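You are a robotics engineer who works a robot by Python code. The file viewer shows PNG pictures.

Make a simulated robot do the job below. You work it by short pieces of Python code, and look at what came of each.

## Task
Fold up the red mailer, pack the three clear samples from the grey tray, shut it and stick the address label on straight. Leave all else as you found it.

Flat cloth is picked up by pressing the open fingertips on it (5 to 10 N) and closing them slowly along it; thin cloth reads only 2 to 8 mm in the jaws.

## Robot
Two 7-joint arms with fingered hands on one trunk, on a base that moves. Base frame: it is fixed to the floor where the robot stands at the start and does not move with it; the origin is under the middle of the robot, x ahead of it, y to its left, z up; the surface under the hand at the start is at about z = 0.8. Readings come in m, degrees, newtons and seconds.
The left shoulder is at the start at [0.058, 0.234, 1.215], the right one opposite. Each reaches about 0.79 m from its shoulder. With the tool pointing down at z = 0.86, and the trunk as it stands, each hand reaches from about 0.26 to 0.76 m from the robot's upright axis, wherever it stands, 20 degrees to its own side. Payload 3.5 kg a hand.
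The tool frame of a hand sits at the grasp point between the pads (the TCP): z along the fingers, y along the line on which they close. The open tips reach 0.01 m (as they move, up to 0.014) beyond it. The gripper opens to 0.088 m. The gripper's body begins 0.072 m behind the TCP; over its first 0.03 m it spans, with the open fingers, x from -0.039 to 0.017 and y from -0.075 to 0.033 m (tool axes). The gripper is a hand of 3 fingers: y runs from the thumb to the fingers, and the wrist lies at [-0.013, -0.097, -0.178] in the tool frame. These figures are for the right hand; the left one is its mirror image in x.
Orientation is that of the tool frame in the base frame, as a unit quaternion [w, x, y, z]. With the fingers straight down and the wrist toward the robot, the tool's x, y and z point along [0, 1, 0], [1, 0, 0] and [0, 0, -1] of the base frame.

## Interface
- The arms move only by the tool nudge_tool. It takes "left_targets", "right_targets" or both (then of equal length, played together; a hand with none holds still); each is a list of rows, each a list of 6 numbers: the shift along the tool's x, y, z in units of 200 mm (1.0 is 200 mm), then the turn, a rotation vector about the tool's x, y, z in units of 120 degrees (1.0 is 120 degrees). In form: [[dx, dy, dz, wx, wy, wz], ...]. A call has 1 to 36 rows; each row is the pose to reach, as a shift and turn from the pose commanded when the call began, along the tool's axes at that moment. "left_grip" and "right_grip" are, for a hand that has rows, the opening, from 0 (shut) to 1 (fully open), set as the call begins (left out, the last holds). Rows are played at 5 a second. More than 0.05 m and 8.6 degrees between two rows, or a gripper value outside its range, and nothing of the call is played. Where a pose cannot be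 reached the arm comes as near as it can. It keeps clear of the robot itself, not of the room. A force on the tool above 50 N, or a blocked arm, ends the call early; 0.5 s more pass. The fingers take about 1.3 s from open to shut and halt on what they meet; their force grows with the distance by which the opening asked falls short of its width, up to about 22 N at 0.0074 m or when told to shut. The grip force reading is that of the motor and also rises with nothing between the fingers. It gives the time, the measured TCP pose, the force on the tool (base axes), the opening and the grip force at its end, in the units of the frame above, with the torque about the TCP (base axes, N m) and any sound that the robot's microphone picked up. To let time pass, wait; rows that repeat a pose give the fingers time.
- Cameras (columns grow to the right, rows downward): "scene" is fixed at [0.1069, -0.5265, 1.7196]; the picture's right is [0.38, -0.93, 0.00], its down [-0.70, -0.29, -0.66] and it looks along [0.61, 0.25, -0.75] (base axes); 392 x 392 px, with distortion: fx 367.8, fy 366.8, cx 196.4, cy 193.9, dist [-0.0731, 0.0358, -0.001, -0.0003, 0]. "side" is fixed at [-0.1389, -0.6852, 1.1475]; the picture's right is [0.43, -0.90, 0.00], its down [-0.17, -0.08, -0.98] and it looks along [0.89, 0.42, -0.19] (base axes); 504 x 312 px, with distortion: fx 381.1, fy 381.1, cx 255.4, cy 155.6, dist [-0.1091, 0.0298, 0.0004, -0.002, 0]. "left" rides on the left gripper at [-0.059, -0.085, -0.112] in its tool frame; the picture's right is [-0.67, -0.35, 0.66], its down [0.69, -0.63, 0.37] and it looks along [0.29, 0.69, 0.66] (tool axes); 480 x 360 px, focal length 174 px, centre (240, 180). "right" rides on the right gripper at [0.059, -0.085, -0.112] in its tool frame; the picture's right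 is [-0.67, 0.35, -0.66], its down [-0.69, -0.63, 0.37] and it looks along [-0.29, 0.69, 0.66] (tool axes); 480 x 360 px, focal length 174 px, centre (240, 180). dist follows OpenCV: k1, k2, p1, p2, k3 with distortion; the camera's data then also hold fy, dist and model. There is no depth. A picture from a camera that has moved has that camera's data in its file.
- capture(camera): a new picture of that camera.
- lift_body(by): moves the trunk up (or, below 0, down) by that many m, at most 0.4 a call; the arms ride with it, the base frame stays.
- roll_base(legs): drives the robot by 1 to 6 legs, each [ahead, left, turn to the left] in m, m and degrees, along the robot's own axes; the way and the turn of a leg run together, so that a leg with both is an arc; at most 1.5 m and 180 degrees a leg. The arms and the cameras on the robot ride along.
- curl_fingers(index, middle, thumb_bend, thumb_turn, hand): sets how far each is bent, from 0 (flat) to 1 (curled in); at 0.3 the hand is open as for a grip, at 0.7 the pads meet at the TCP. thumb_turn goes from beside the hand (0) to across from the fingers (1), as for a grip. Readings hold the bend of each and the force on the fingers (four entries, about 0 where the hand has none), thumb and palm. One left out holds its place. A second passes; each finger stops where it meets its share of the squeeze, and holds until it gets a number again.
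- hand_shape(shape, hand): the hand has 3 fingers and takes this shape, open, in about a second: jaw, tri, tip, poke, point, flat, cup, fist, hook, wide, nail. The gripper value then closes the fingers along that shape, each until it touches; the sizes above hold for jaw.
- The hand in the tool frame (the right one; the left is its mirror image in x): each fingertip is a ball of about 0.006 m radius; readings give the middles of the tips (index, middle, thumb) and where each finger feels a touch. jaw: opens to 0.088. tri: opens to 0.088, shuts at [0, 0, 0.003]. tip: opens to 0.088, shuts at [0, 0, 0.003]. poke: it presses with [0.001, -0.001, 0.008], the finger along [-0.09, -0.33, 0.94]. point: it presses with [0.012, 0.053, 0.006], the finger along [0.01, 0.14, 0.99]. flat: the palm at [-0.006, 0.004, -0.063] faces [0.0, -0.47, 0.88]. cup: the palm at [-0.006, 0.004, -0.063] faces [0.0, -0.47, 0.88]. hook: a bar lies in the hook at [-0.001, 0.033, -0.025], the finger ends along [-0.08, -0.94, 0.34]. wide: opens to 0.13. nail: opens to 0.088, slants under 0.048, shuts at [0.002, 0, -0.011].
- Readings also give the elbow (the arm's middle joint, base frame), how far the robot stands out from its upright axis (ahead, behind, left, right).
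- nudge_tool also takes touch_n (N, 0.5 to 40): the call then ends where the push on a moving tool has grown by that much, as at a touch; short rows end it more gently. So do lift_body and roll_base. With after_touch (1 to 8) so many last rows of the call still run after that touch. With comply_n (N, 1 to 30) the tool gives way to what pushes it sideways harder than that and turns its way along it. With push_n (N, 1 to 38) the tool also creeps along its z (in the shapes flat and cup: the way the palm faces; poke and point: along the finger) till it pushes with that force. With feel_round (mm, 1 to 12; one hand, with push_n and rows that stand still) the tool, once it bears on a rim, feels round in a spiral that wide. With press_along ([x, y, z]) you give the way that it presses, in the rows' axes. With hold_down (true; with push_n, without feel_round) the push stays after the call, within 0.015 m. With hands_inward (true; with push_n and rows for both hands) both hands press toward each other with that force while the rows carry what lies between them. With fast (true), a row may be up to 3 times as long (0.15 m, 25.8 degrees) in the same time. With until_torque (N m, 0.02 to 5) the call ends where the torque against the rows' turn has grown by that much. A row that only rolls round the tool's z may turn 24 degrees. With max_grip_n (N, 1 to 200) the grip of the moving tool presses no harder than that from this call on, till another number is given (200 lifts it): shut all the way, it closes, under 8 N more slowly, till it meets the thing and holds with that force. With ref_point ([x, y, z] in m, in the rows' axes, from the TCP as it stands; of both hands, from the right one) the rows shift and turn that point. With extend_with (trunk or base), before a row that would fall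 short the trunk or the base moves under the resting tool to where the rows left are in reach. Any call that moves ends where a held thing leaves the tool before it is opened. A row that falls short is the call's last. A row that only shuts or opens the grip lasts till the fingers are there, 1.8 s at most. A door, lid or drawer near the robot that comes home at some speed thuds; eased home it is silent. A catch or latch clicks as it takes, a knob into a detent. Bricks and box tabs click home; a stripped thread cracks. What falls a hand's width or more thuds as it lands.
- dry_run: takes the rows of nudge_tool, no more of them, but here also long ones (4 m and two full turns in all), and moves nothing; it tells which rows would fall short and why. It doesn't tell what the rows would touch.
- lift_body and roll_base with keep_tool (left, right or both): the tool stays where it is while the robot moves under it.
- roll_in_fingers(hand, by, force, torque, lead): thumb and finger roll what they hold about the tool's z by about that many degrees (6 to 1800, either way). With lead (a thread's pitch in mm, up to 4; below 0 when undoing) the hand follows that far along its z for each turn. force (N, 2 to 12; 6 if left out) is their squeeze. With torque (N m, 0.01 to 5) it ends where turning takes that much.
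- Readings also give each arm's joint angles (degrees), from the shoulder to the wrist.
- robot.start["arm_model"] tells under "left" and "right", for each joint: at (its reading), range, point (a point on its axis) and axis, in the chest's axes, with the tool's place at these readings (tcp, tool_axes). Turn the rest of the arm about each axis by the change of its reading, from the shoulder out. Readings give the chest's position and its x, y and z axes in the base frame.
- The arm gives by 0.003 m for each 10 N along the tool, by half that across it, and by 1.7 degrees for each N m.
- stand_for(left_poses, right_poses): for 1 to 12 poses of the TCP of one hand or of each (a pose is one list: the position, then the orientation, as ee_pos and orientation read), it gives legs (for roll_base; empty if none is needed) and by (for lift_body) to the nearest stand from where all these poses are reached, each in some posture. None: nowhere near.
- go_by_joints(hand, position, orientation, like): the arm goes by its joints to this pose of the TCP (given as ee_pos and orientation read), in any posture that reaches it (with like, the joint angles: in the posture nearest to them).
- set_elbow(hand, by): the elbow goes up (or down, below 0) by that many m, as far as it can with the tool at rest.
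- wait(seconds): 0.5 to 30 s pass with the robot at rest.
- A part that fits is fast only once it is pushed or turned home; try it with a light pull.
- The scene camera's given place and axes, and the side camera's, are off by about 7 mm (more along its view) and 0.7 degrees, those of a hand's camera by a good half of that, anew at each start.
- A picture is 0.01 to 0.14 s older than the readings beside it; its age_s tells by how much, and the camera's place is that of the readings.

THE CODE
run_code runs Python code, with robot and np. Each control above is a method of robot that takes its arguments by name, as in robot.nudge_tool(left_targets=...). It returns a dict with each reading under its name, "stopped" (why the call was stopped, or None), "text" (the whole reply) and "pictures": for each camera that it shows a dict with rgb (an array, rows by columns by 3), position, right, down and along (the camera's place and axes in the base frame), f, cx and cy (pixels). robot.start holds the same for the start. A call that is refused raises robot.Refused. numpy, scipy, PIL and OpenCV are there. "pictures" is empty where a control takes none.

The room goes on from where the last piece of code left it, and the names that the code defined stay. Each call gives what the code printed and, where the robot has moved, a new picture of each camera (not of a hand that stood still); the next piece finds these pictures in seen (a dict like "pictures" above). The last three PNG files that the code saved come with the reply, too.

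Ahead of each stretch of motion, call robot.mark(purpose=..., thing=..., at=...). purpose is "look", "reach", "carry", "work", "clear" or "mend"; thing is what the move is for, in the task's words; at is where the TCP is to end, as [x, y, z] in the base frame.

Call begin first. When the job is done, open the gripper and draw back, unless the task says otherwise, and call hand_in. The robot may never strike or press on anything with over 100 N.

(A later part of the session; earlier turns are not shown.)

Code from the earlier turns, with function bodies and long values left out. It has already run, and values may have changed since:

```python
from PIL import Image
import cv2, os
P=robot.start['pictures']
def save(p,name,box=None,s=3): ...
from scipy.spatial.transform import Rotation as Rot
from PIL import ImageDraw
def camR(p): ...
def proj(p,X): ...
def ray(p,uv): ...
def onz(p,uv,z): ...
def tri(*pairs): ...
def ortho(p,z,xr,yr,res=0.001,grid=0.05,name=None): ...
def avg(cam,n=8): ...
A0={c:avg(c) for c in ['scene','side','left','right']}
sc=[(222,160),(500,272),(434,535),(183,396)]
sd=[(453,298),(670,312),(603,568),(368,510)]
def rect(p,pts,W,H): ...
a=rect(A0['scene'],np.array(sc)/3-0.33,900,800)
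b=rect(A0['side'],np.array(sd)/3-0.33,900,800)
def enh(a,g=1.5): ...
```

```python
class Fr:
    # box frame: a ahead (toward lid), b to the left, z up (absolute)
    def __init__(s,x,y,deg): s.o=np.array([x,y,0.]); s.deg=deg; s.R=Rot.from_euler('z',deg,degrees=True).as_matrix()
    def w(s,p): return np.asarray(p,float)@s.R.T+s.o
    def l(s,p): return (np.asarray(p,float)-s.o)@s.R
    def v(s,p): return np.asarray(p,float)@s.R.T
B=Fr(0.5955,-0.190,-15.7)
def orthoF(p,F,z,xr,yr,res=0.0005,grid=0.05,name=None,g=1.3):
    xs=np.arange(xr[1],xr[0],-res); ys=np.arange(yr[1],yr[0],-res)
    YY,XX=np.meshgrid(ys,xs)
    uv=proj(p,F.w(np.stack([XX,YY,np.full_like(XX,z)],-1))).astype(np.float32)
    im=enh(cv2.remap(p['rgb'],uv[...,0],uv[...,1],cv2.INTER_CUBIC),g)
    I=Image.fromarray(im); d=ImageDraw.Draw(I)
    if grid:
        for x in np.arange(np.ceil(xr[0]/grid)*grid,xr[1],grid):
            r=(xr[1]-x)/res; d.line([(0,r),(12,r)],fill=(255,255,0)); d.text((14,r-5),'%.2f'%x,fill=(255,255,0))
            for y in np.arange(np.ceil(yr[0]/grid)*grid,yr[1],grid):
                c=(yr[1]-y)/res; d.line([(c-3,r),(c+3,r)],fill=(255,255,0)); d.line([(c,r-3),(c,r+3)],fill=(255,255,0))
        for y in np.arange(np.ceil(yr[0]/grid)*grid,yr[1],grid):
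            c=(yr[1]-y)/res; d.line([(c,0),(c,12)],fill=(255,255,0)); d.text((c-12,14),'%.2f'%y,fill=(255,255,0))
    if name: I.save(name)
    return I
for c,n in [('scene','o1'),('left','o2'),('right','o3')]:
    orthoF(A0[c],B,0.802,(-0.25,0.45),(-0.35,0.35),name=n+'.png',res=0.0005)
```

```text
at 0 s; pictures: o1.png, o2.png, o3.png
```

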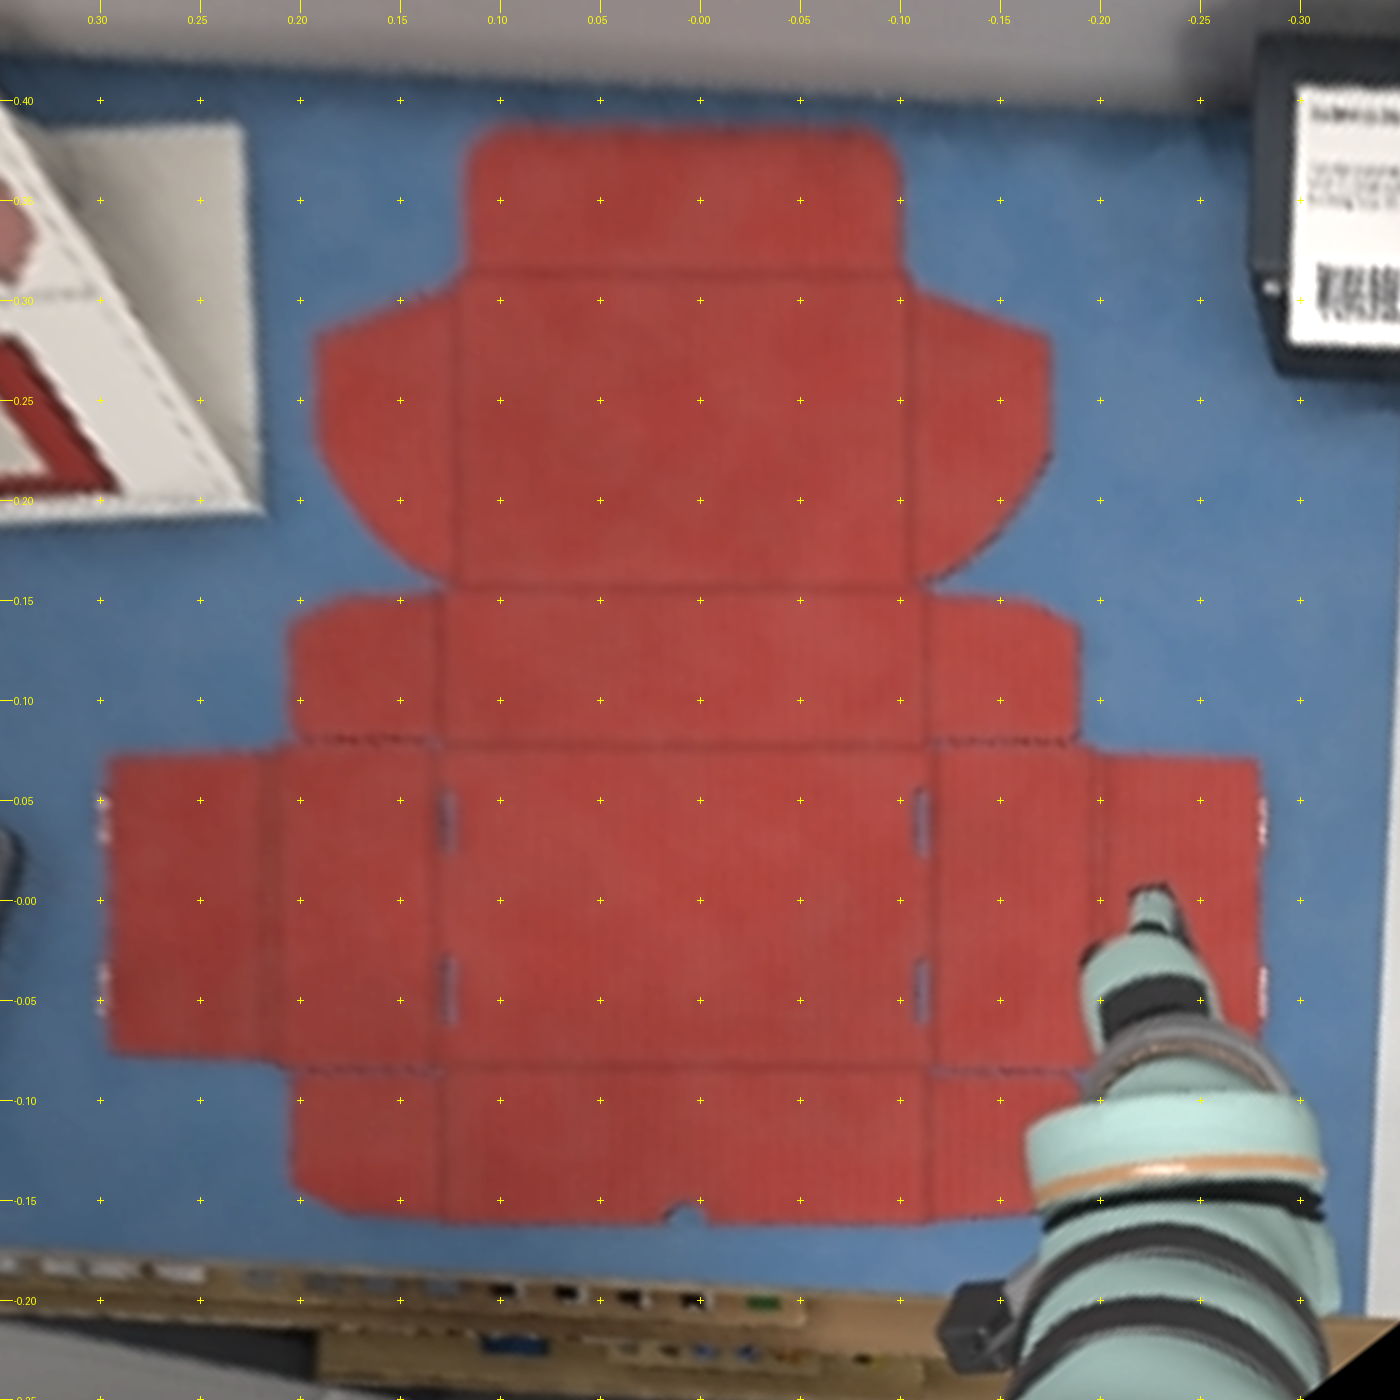

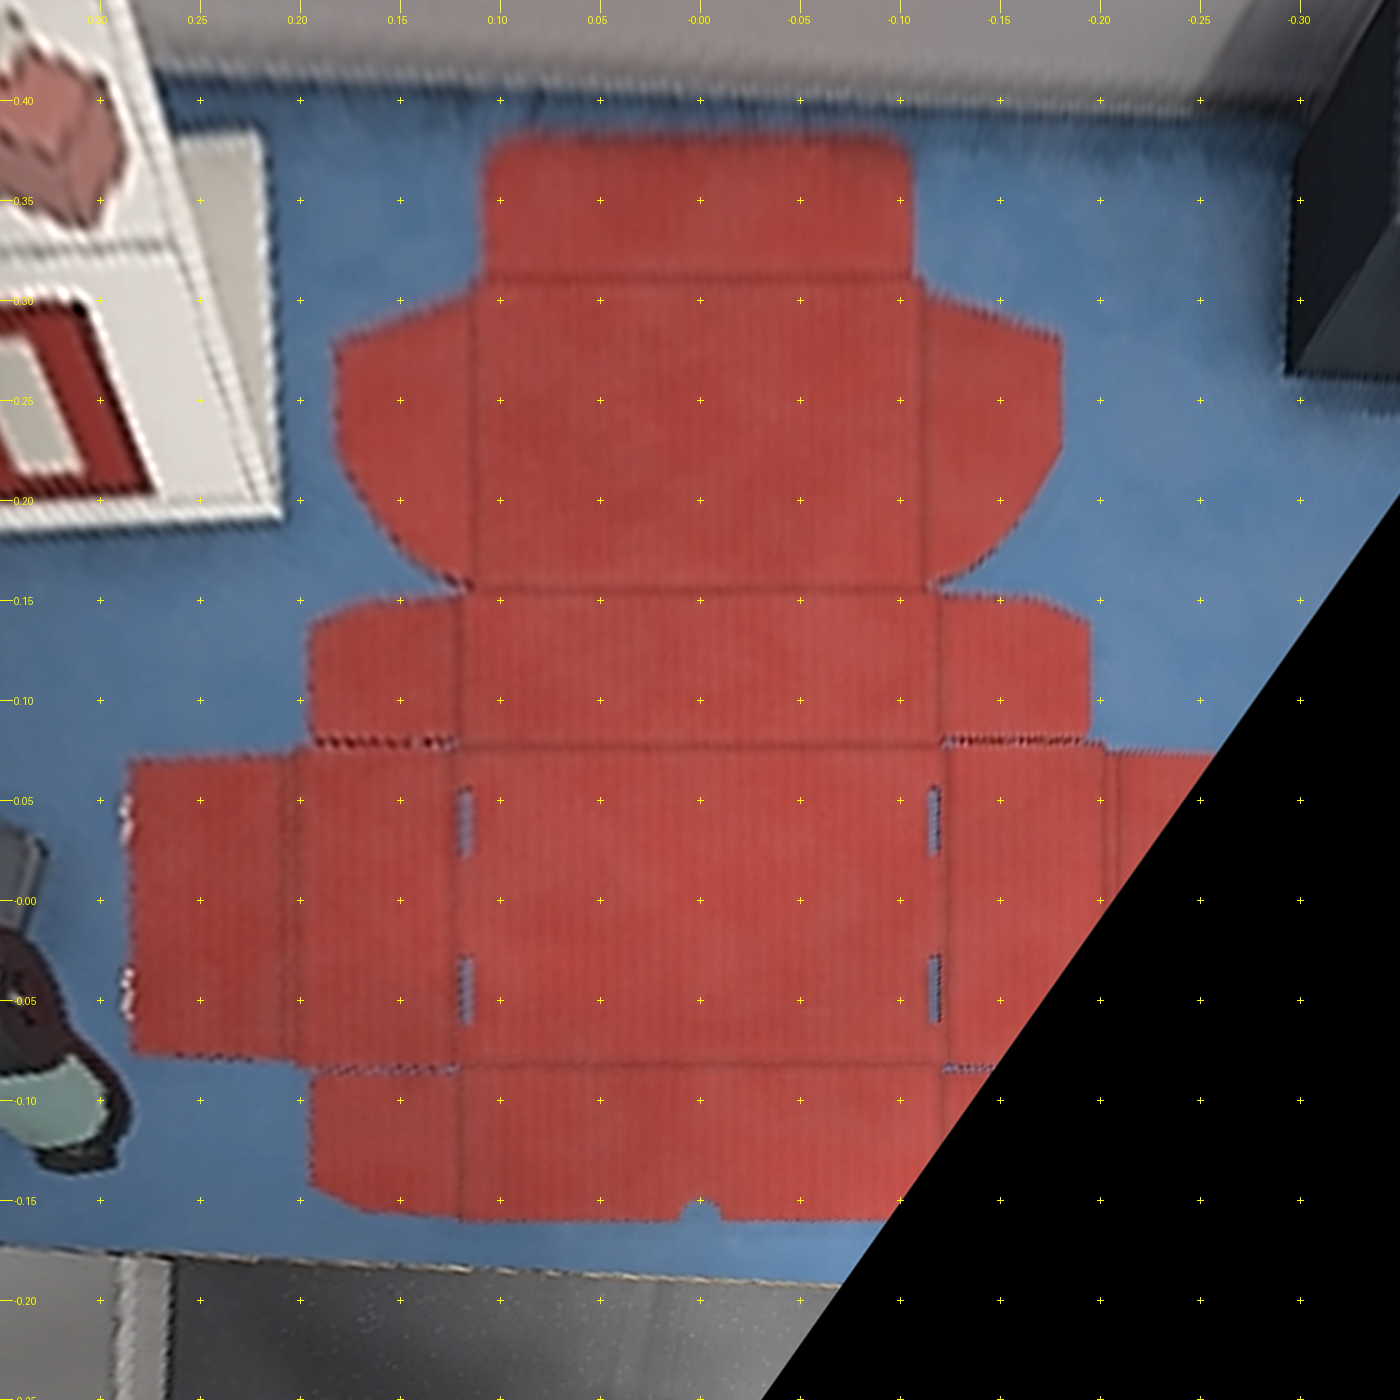

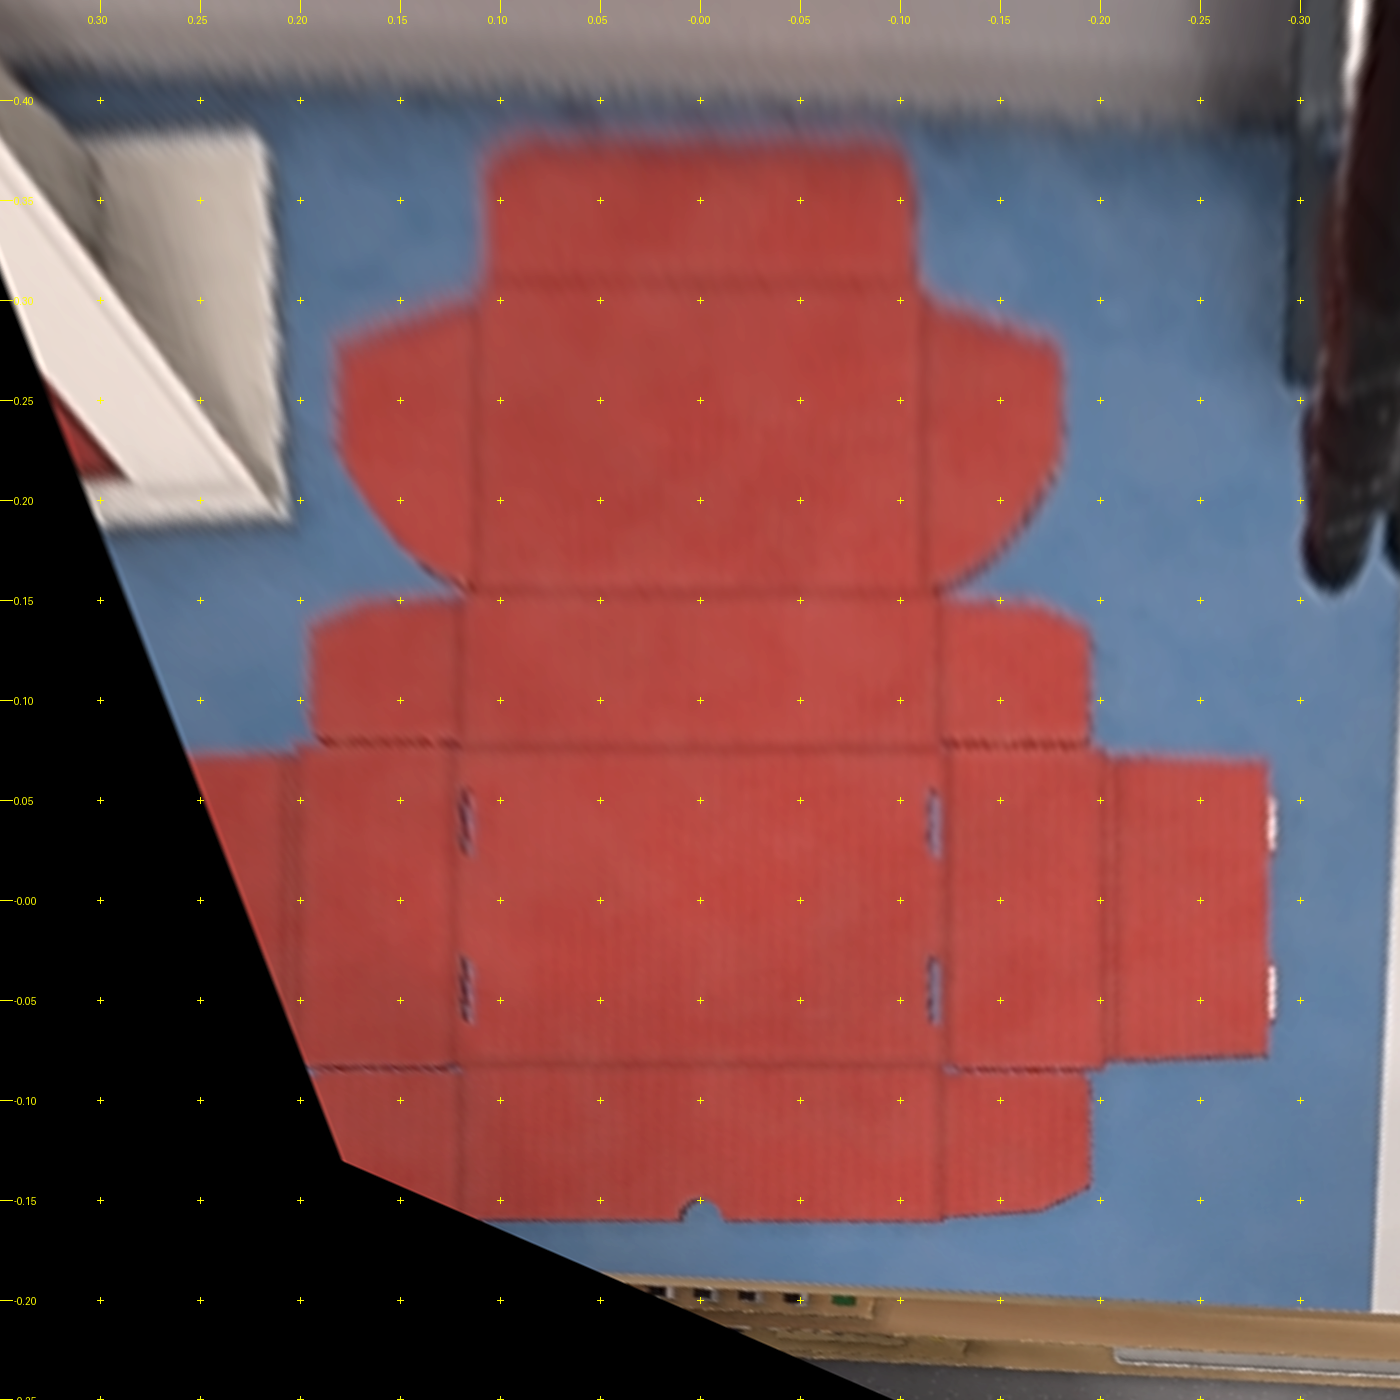

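```python
B=Fr(*Fr(0.5955,-0.190,-15.7).w([-0.0025,0,0])[:2],-15.7)
print(B.o, B.l([0,0,0]))
def crop(p,box,s,g=1.4):
    im=Image.fromarray(enh(p['rgb'],g)).crop(box); return im.resize((int(im.width*s),int(im.height*s)),Image.BICUBIC)
def hcat(ims,name):
    W=sum(i.width for i in ims);H=max(i.height for i in ims);I=Image.new('RGB',(W,H));x=0
    for i in ims: I.paste(i,(x,0));x+=i.width
    I.save(name)
hcat([crop(A0['side'],(145,30,285,175),7),crop(A0['side'],(65,0,145,75),7)],'a.png')
hcat([crop(A0['side'],(345,175,425,245),10),crop(A0['scene'],(280,195,350,270),10)],'b.png')
hcat([crop(A0['side'],(90,170,330,285),7)],'c.png')
```

```text
[ 0.59309327 -0.1893235   0.        ] [-0.62219702  0.02176887  0.        ]
at 0 s; pictures: a.png, b.png, c.png
```

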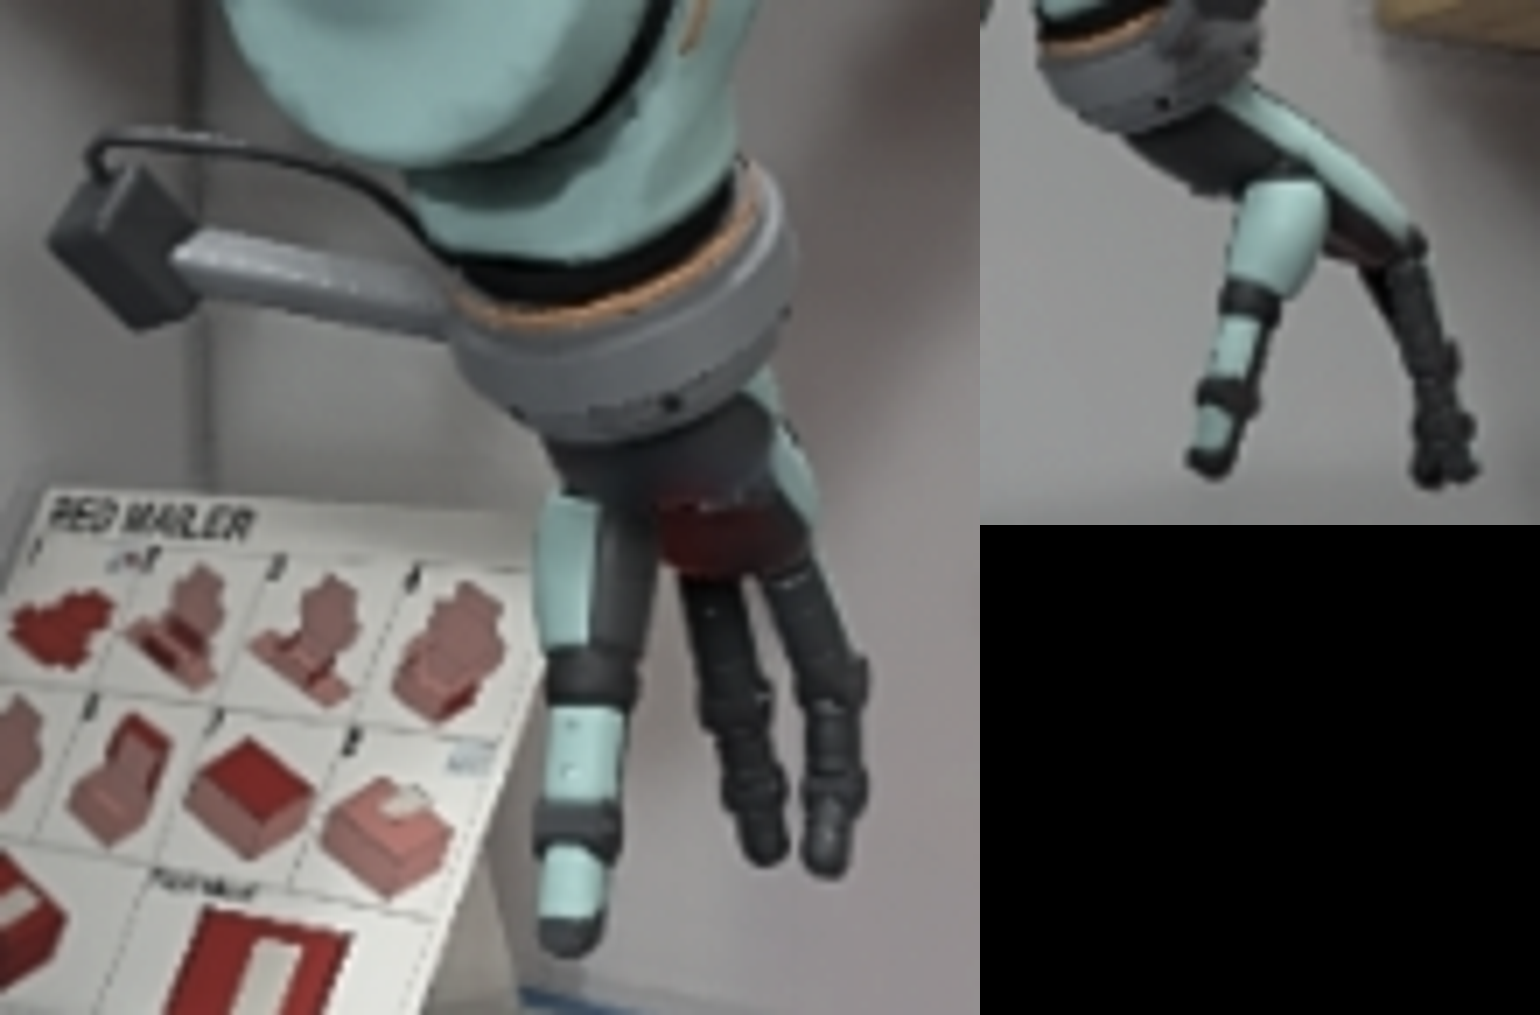

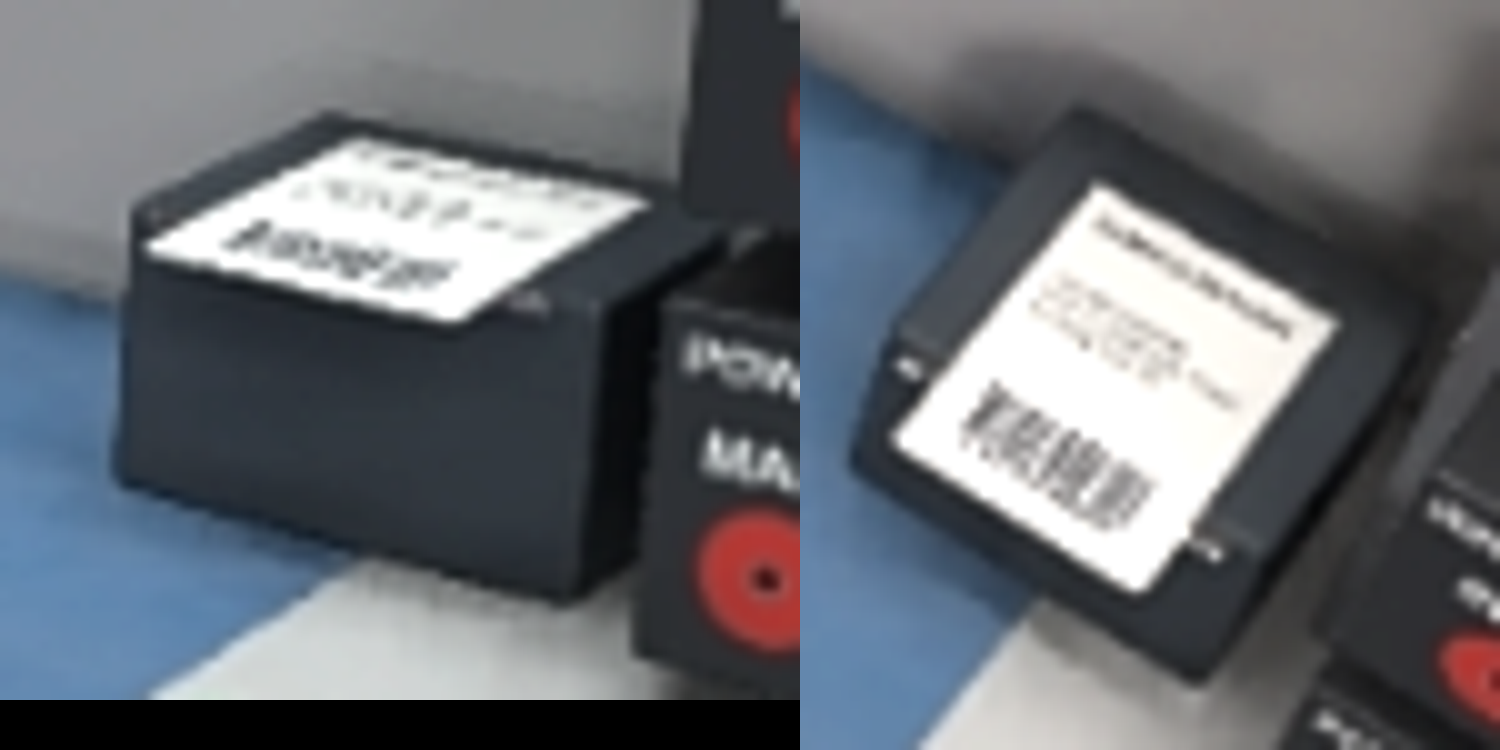

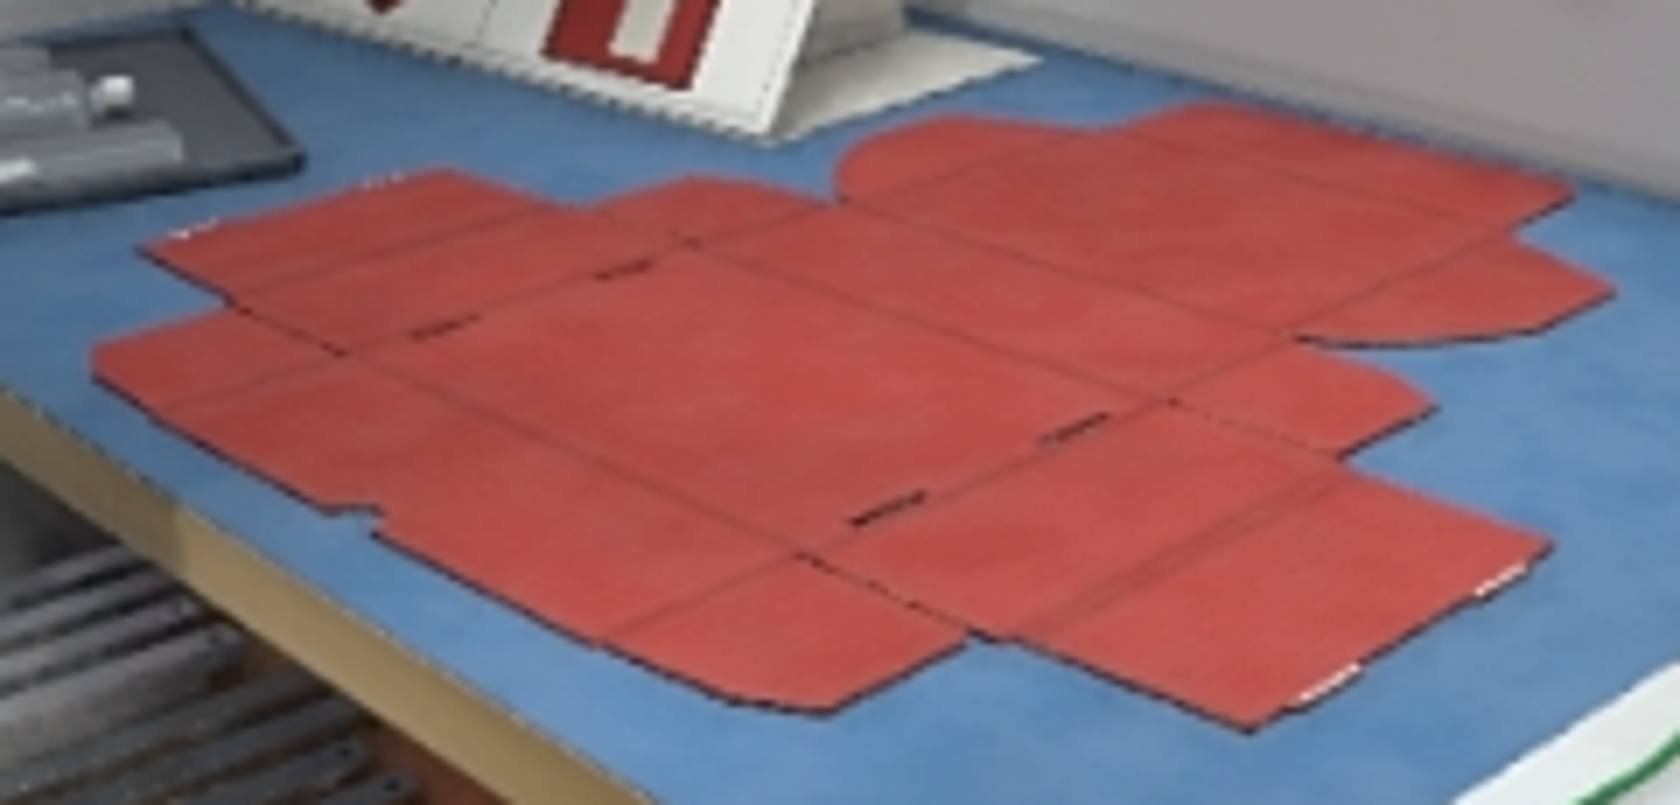

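```python
from scipy.optimize import least_squares
from scipy.ndimage import map_coordinates
DIM=dict(A=0.0795,Bw=0.1235,H=0.078,E=0.1205,EL=0.0745,LD=0.1555,LW=0.1125,TL=0.072,TW=0.108,WL=0.069,SH=0.079,BR=0.0065,IH=0.0755)
def rotm(axis,deg): return Rot.from_rotvec(np.array(axis,float)*np.radians(deg)).as_matrix()
def hinge(T,pt,axis,deg):
    R=rotm(axis,deg);M=np.eye(4);M[:3,:3]=R;M[:3,3]=np.array(pt)-R@np.array(pt);return T@M
def panels(ang={},D=DIM):
    g=lambda k:ang.get(k,0.)
    A,Bw,H,E=D['A'],D['Bw'],D['H'],D['E'];I=np.eye(4);out={}
    def add(n,T,pts): out[n]=(np.c_[np.array(pts,float),np.zeros(len(pts)),np.ones(len(pts))]@T.T)[:,:3]
    add('floor',I,[(-A,-Bw),(A,-Bw),(A,Bw),(-A,Bw)])
    for s,n in((-1,'f'),(1,'b')):
        T=hinge(I,[s*A,0,0],[0,-s,0],g(n))
        add(n,T,[(s*A,-E),(s*(A+H),-E),(s*(A+H),E),(s*A,E)])
        for t,m in((1,'L'),(-1,'R')):
            T2=hinge(T,[0,t*E,0],[t,0,0],g(n+m))
            add(n+m,T2,[(s*(A+.003),t*E),(s*(A+H-.002),t*E),(s*(A+H-.005),t*(E+.05)),(s*(A+H-.016),t*(E+D['EL'])),(s*(A+.003),t*(E+D['EL']))])
        if s==1:
            a0=A+H;a1=a0+D['LD'];LW=D['LW']
            T2=hinge(T,[a0,0,0],[0,-1,0],g('lid'))
            add('lid',T2,[(a0,-LW),(a1,-LW),(a1,LW),(a0,LW)])
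            T3=hinge(T2,[a1,0,0],[0,-1,0],g('tuck'));TW=D['TW'];TL=D['TL']
            add('tuck',T3,[(a1,-TW),(a1+TL-.016,-TW),(a1+TL-.004,-TW+.005),(a1+TL,-TW+.016),(a1+TL,TW-.016),(a1+TL-.004,TW-.005),(a1+TL-.016,TW),(a1,TW)])
            for t,m in((1,'L'),(-1,'R')):
                T3=hinge(T2,[0,t*LW,0],[t,0,0],g('w'+m));WL=D['WL']
                add('w'+m,T3,[(a0+.002,t*LW),(a0+.008,t*(LW+.018)),(a0+.021,t*(LW+.036)),(a0+.042,t*(LW+.053)),(a0+.070,t*(LW+WL)),(a0+.126,t*(LW+WL)),(a1-.007,t*LW)])
    for t,m in((1,'L'),(-1,'R')):
        T=hinge(I,[0,t*Bw,0],[t,0,0],g('s'+m));b1=Bw+D['SH'];b2=b1+D['BR'];b3=b2+D['IH']
        add('s'+m,T,[(-A,t*Bw),(-A,t*b1),(A,t*b1),(A,t*Bw)])
        T=hinge(T,[0,t*b1,0],[t,0,0],g('i'+m)/2)
        add('r'+m,T,[(-A+.003,t*b1),(-A+.003,t*b2),(A-.003,t*b2),(A-.003,t*b1)])
        T=hinge(T,[0,t*b2,0],[t,0,0],g('i'+m)/2)
        add('i'+m,T,[(-A+.003,t*b2),(-A+.0055,t*b3),(A-.0055,t*b3),(A-.003,t*b2)])
    return out
ZT=0.800
def overlay(p,F,ang,box=None,s=3,z=None,pts=[],g=1.3,col=(255,255,0)):
    z=ZT+0.001 if z is None else z
    if box is None: box=(0,0,p['rgb'].shape[1],p['rgb'].shape[0])
    I=crop(p,box,s,g);d=ImageDraw.Draw(I)
    cv=lambda X:(proj(p,X)+0.5-np.array(box[:2]))*s
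    if F is not None:
      for n,Q in panels(ang).items():
        Q=F.w(Q+[0,0,z])
        for i in range(len(Q)):
            uv=cv(np.linspace(Q[i],Q[(i+1)%len(Q)],6))
            if np.abs(uv).max()<8000: d.line([tuple(x) for x in uv],fill=col,width=1)
    for X in pts:
        u,v=cv(X); d.ellipse([u-3,v-3,u+3,v+3],outline=(0,255,255))
    return I
# feature points in the rectified views (pixel in o1/o2/o3) -> raw pixels
B0=Fr(0.5955,-0.190,-15.7)
def redness(p):
    r=p['rgb'].astype(float); return (r[...,0]-r[...,2])/(r.sum(-1)+30)
def outline(D=DIM):
    Q=panels({},D);segs=[]
    def sg(n,idx): 
        for i in idx: segs.append((Q[n][i],Q[n][(i+1)%len(Q[n])],Q[n].mean(0)))
    sg('f',[1]);sg('tuck',[0,3,6])
    for m in 'LR': sg('f'+m,[1,3]);sg('b'+m,[1,3]);sg('w'+m,[4,5]);sg('i'+m,[0,1,2])
    X=[];N=[]
    for a,b,c in segs:
        L=np.linalg.norm(b-a);t=(b-a)/L;n=np.array([t[1],-t[0],0]);n*=np.sign(n@(a-c))
        for k in np.linspace(.15,.85,6): X.append(a+(b-a)*k);N.append(n)
    return np.array(X),np.array(N)
def corr(p,c):
    q=dict(p);R=Rot.from_rotvec(c[3:6]).as_matrix();M=camR(p)
    q['position']=np.array(p['position'])+M.T@c[:3]; M2=R@M
    q['right'],q['down'],q['along']=M2; return q
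def edges(p,F,z,D=DIM,rng=6):
    X,N=outline(D);W=F.w(X+[0,0,z]);red=redness(p);out=[]
    T=np.c_[-N[:,1],N[:,0],N[:,2]]
    u0=proj(p,W);ut=proj(p,W+F.v(T)*.002)-u0;un=proj(p,W+F.v(N)*.002)-u0
    for i in range(len(W)):
        t=ut[i]/np.linalg.norm(ut[i]);n=np.array([t[1],-t[0]]);n*=np.sign(n@un[i])
        s=np.arange(-rng,rng+.01,.1);S=u0[i]+s[:,None]*n
        if S.min()<1 or S[:,0].max()>red.shape[1]-2 or S[:,1].max()>red.shape[0]-2: continue
        v=np.mean([map_coordinates(red,[(S+k*t)[:,1],(S+k*t)[:,0]],order=1) for k in(-1,0,1)],0)
        hi,lo=v[:10].mean(),v[-10:].mean()
        if hi<0.15 or lo>-0.08: continue
        j=np.where(v<(hi+lo)/2)[0][0]; out.append((i,S[j],n))
    return out
cams=['scene','side','left','right'];keys=['A','Bw','EL','TL','WL','IH','LD']
x=np.r_[B.o[:2],B.deg,0.802,[DIM[k] for k in keys],np.zeros(24)]
def unpack(x):
    D=dict(DIM);D.update(dict(zip(keys,x[4:11])));return Fr(*x[:3]),x[3],D,{c:corr(A0[c],x[11+6*i:17+6*i]) for i,c in enumerate(cams)}
x0=x.copy()
for it in range(4):
    F,z,D,C=unpack(x);E={c:edges(C[c],F,z,D,rng=7 if it<2 else 4) for c in cams}
    def res(x):
        F,z,D,C=unpack(x);X,_=outline(D);W=F.w(X+[0,0,z]);r=[]
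        for c in cams:
            u=proj(C[c],W); r+=[(u[i]-s)@n/0.4 for i,s,n in E[c]]
        pr=[(x[4:11]-x0[4:11])/0.001]
        for i,c in enumerate(cams):
            k=1 if i<2 else .55; pr+=[x[11+6*i:14+6*i]/(0.005*k),x[14+6*i:17+6*i]/(np.radians(.5)*k)]
        return np.r_[r,np.concatenate(pr)]
    s=least_squares(res,x,x_scale=0.001);x=s.x
print({c:len(E[c]) for c in cams},np.std(s.fun)); print(x[:11].round(4)); print(x[11:].reshape(4,6).round(4))
F,z,D,C=unpack(x)
overlay(C['scene'],F,{},box=(50,140,280,340),s=5,z=z).save('a.png')
overlay(C['side'],F,{},box=(90,170,330,285),s=6,z=z).save('b.png')
```

```text
{'scene': 115, 'side': 100, 'left': 96, 'right': 92} 0.3085907175668895
[  0.5913  -0.1889 -15.6326   0.8007   0.0796   0.1243   0.075    0.0723
   0.0689   0.0762   0.1561]
[[ 0.0015 -0.0025  0.0045  0.0076 -0.0024  0.0026]
 [ 0.0013  0.0001  0.0048  0.0077 -0.0082  0.0041]
 [ 0.0012  0.0009 -0.0006 -0.      0.0002 -0.0027]
 [ 0.0005  0.0005 -0.0021  0.0013 -0.0001  0.003 ]]
at 0 s; pictures: a.png, b.png
```

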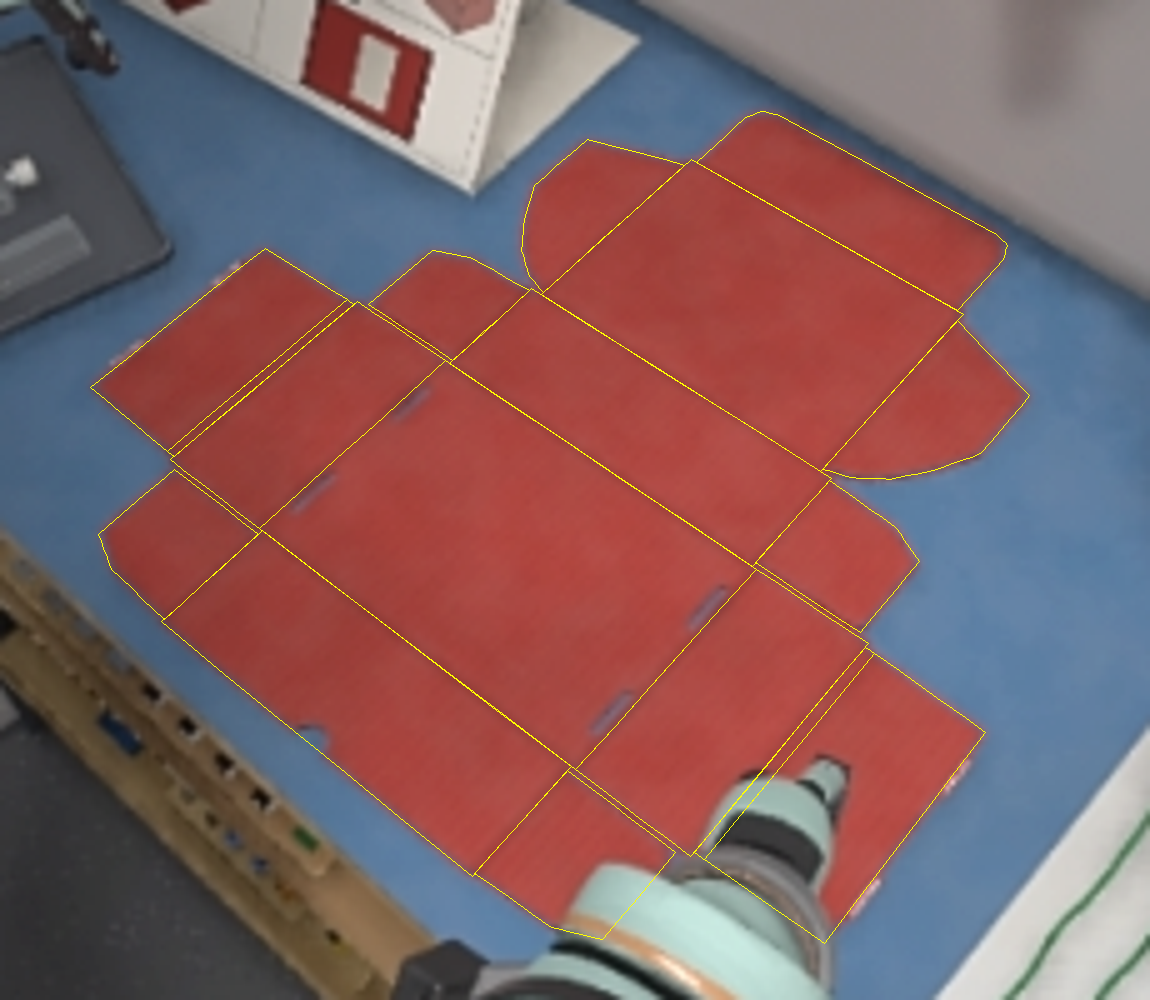

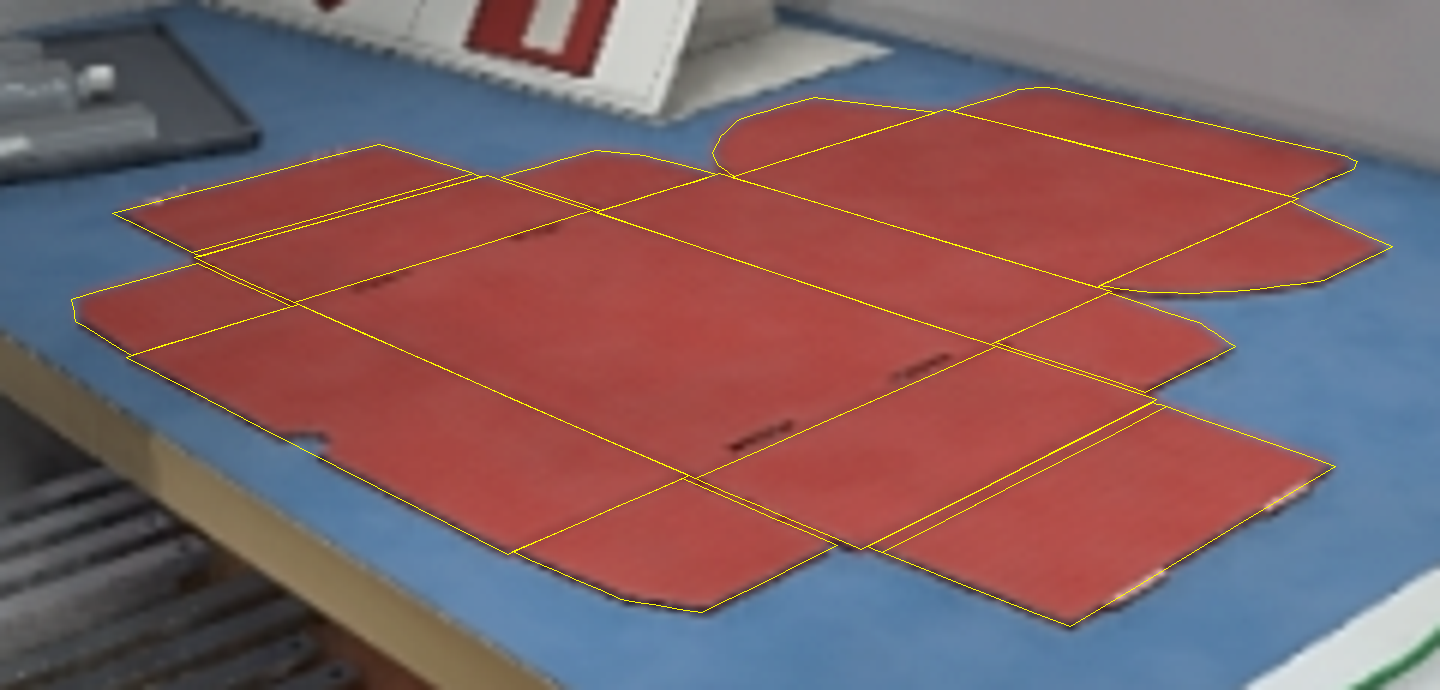

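```python
B=F; CC={c:x[11+6*i:17+6*i].copy() for i,c in enumerate(cams)}; C0=C
def cal(c,p): return corr(p,CC[c])
AM=robot.start['arm_model']
def ortn(R): U,S,Vt=np.linalg.svd(R); return U@Vt
def fk(h,q):
    m=AM[h];R=np.eye(3);t=np.zeros(3);pts=[];axs=[]
    for i in range(7):
        p=np.array(m['point'][i]);a=np.array(m['axis'][i]);a=a/np.linalg.norm(a)
        pts.append(R@p+t);axs.append(R@a)
        th=np.radians(q[i]-m['at'][i]);K=np.array([[0,-a[2],a[1]],[a[2],0,-a[0]],[-a[1],a[0],0]])
        Ri=np.eye(3)+np.sin(th)*K+(1-np.cos(th))*K@K
        t=t+R@(p-Ri@p);R=R@Ri
    return R@np.array(m['tcp'])+t, R@TAX[h], np.array(pts), np.array(axs)
TAX={h:ortn(np.array(AM[h]['tool_axes']).T) for h in AM if h in('left','right')}
S=robot.start
def chest(S): return np.array(S['chest position']),ortn(np.array(S['chest axes']).T)
def qR(q): return Rot.from_quat([q[1],q[2],q[3],q[0]]).as_matrix()
def Rq(R): q=Rot.from_matrix(R).as_quat(); return [float(q[3]),float(q[0]),float(q[1]),float(q[2])]
cp,cR=chest(S)
for h in('left','right'):
    p,R,pts,ax=fk(h,S[h+'_joint angles']); print(h,(cR@p+cp).round(4),S[h+'_ee_pos'],Rq(cR@R),(pts@cR.T+cp).round(3))
    print(' in tool', ((pts-p)@R).round(3), (ax@R).round(2))
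# label and surroundings
lab_sd=[(345,138),(650,203),(460,322),(143,248)];lab_sc=[(1095,183),(1340,320),(1143,595),(892,438)]
LAB=[]
for a,b in zip(lab_sd,lab_sc):
    X,e=tri((C0['side'],np.array(a)/10+[345,175]-np.array(.5)),(C0['scene'],(np.array(b)-[800,0])/10+[280,195]-np.array(.5)));LAB.append(X);print(X.round(4),B.l(X).round(4),e)
LAB=np.array(LAB);print([np.linalg.norm(LAB[i]-LAB[(i+1)%4]).round(4) for i in range(4)])
X,e=tri((C0['side'],np.array([367,8])/3),(C0['scene'],np.array([487,3])/3));print('shelf?',X,B.l(X),e)
save(A0['left'],'a.png',s=3);save(A0['right'],'b.png',s=3)
```

```text
left [ 0.4919 -0.0513  1.1809] [0.495, -0.0523, 1.1765] [0.0005637593262084506, 0.7076137501413653, 0.7065991967733867, 0.0001946933497066582] [[ 0.037  0.172  1.197]
 [ 0.058  0.233  1.216]
 [ 0.149  0.236  1.216]
 [ 0.36   0.216  1.229]
 [ 0.391  0.135  1.271]
 [ 0.395 -0.038  1.359]
 [ 0.428 -0.039  1.315]]
 in tool [[ 0.223 -0.455 -0.017]
 [ 0.284 -0.434 -0.036]
 [ 0.287 -0.344 -0.036]
 [ 0.267 -0.132 -0.049]
 [ 0.186 -0.101 -0.09 ]
 [ 0.013 -0.097 -0.178]
 [ 0.013 -0.064 -0.134]] [[-0.96 -0.02  0.29]
 [-0.3   0.01 -0.96]
 [-0.03 -1.    0.  ]
 [-0.45  0.01  0.89]
 [ 0.89 -0.02  0.45]
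 [ 0.53 -0.85  0.01]
 [ 0.   -0.6  -0.8 ]]
right [ 0.3477 -0.4376  1.042 ] [0.349, -0.4372, 1.0385] [0.0001809856959558836, 0.7068550013285182, 0.7073583484322659, 0.00037582471375513174] [[ 0.037 -0.174  1.197]
 [ 0.039 -0.241  1.197]
 [ 0.04  -0.292  1.272]
 [ 0.064 -0.424  1.437]
 [ 0.134 -0.447  1.375]
 [ 0.251 -0.45   1.22 ]
 [ 0.284 -0.45   1.176]]
 in tool [[ 0.264 -0.311 -0.155]
 [ 0.197 -0.308 -0.155]
 [ 0.146 -0.308 -0.23 ]
 [ 0.014 -0.283 -0.395]
 [-0.01  -0.214 -0.333]
 [-0.013 -0.097 -0.178]
 [-0.013 -0.064 -0.134]] [[-0.96  0.03 -0.29]
 [-0.03 -1.    0.01]
 [-0.56  0.01 -0.83]
 [ 0.66  0.61 -0.44]
 [-0.02  0.6   0.8 ]
 [-0.14  0.98 -0.11]
 [-0.    0.6   0.8 ]]
[ 0.8373 -0.5843  0.8753] [ 0.3434 -0.3145  0.8753] [0.002, 0.002]
[ 0.8164 -0.6599  0.8736] [ 0.3437 -0.3929  0.8736] [0.0014, 0.0014]
[ 0.7048 -0.625   0.8734] [ 0.2268 -0.3894  0.8734] [0.0009, 0.0009]
[ 0.7291 -0.5506  0.8732] [ 0.2302 -0.3112  0.8732] [0.0007, 0.0007]
[np.float64(0.0785), np.float64(0.117), np.float64(0.0783), np.float64(0.1133)]
shelf? [ 0.64870658 -0.11025961  1.38580728] [0.03409533 0.09118005 1.38580728] [0.1407, 0.1407]
at 0 s; pictures: a.png, b.png
```

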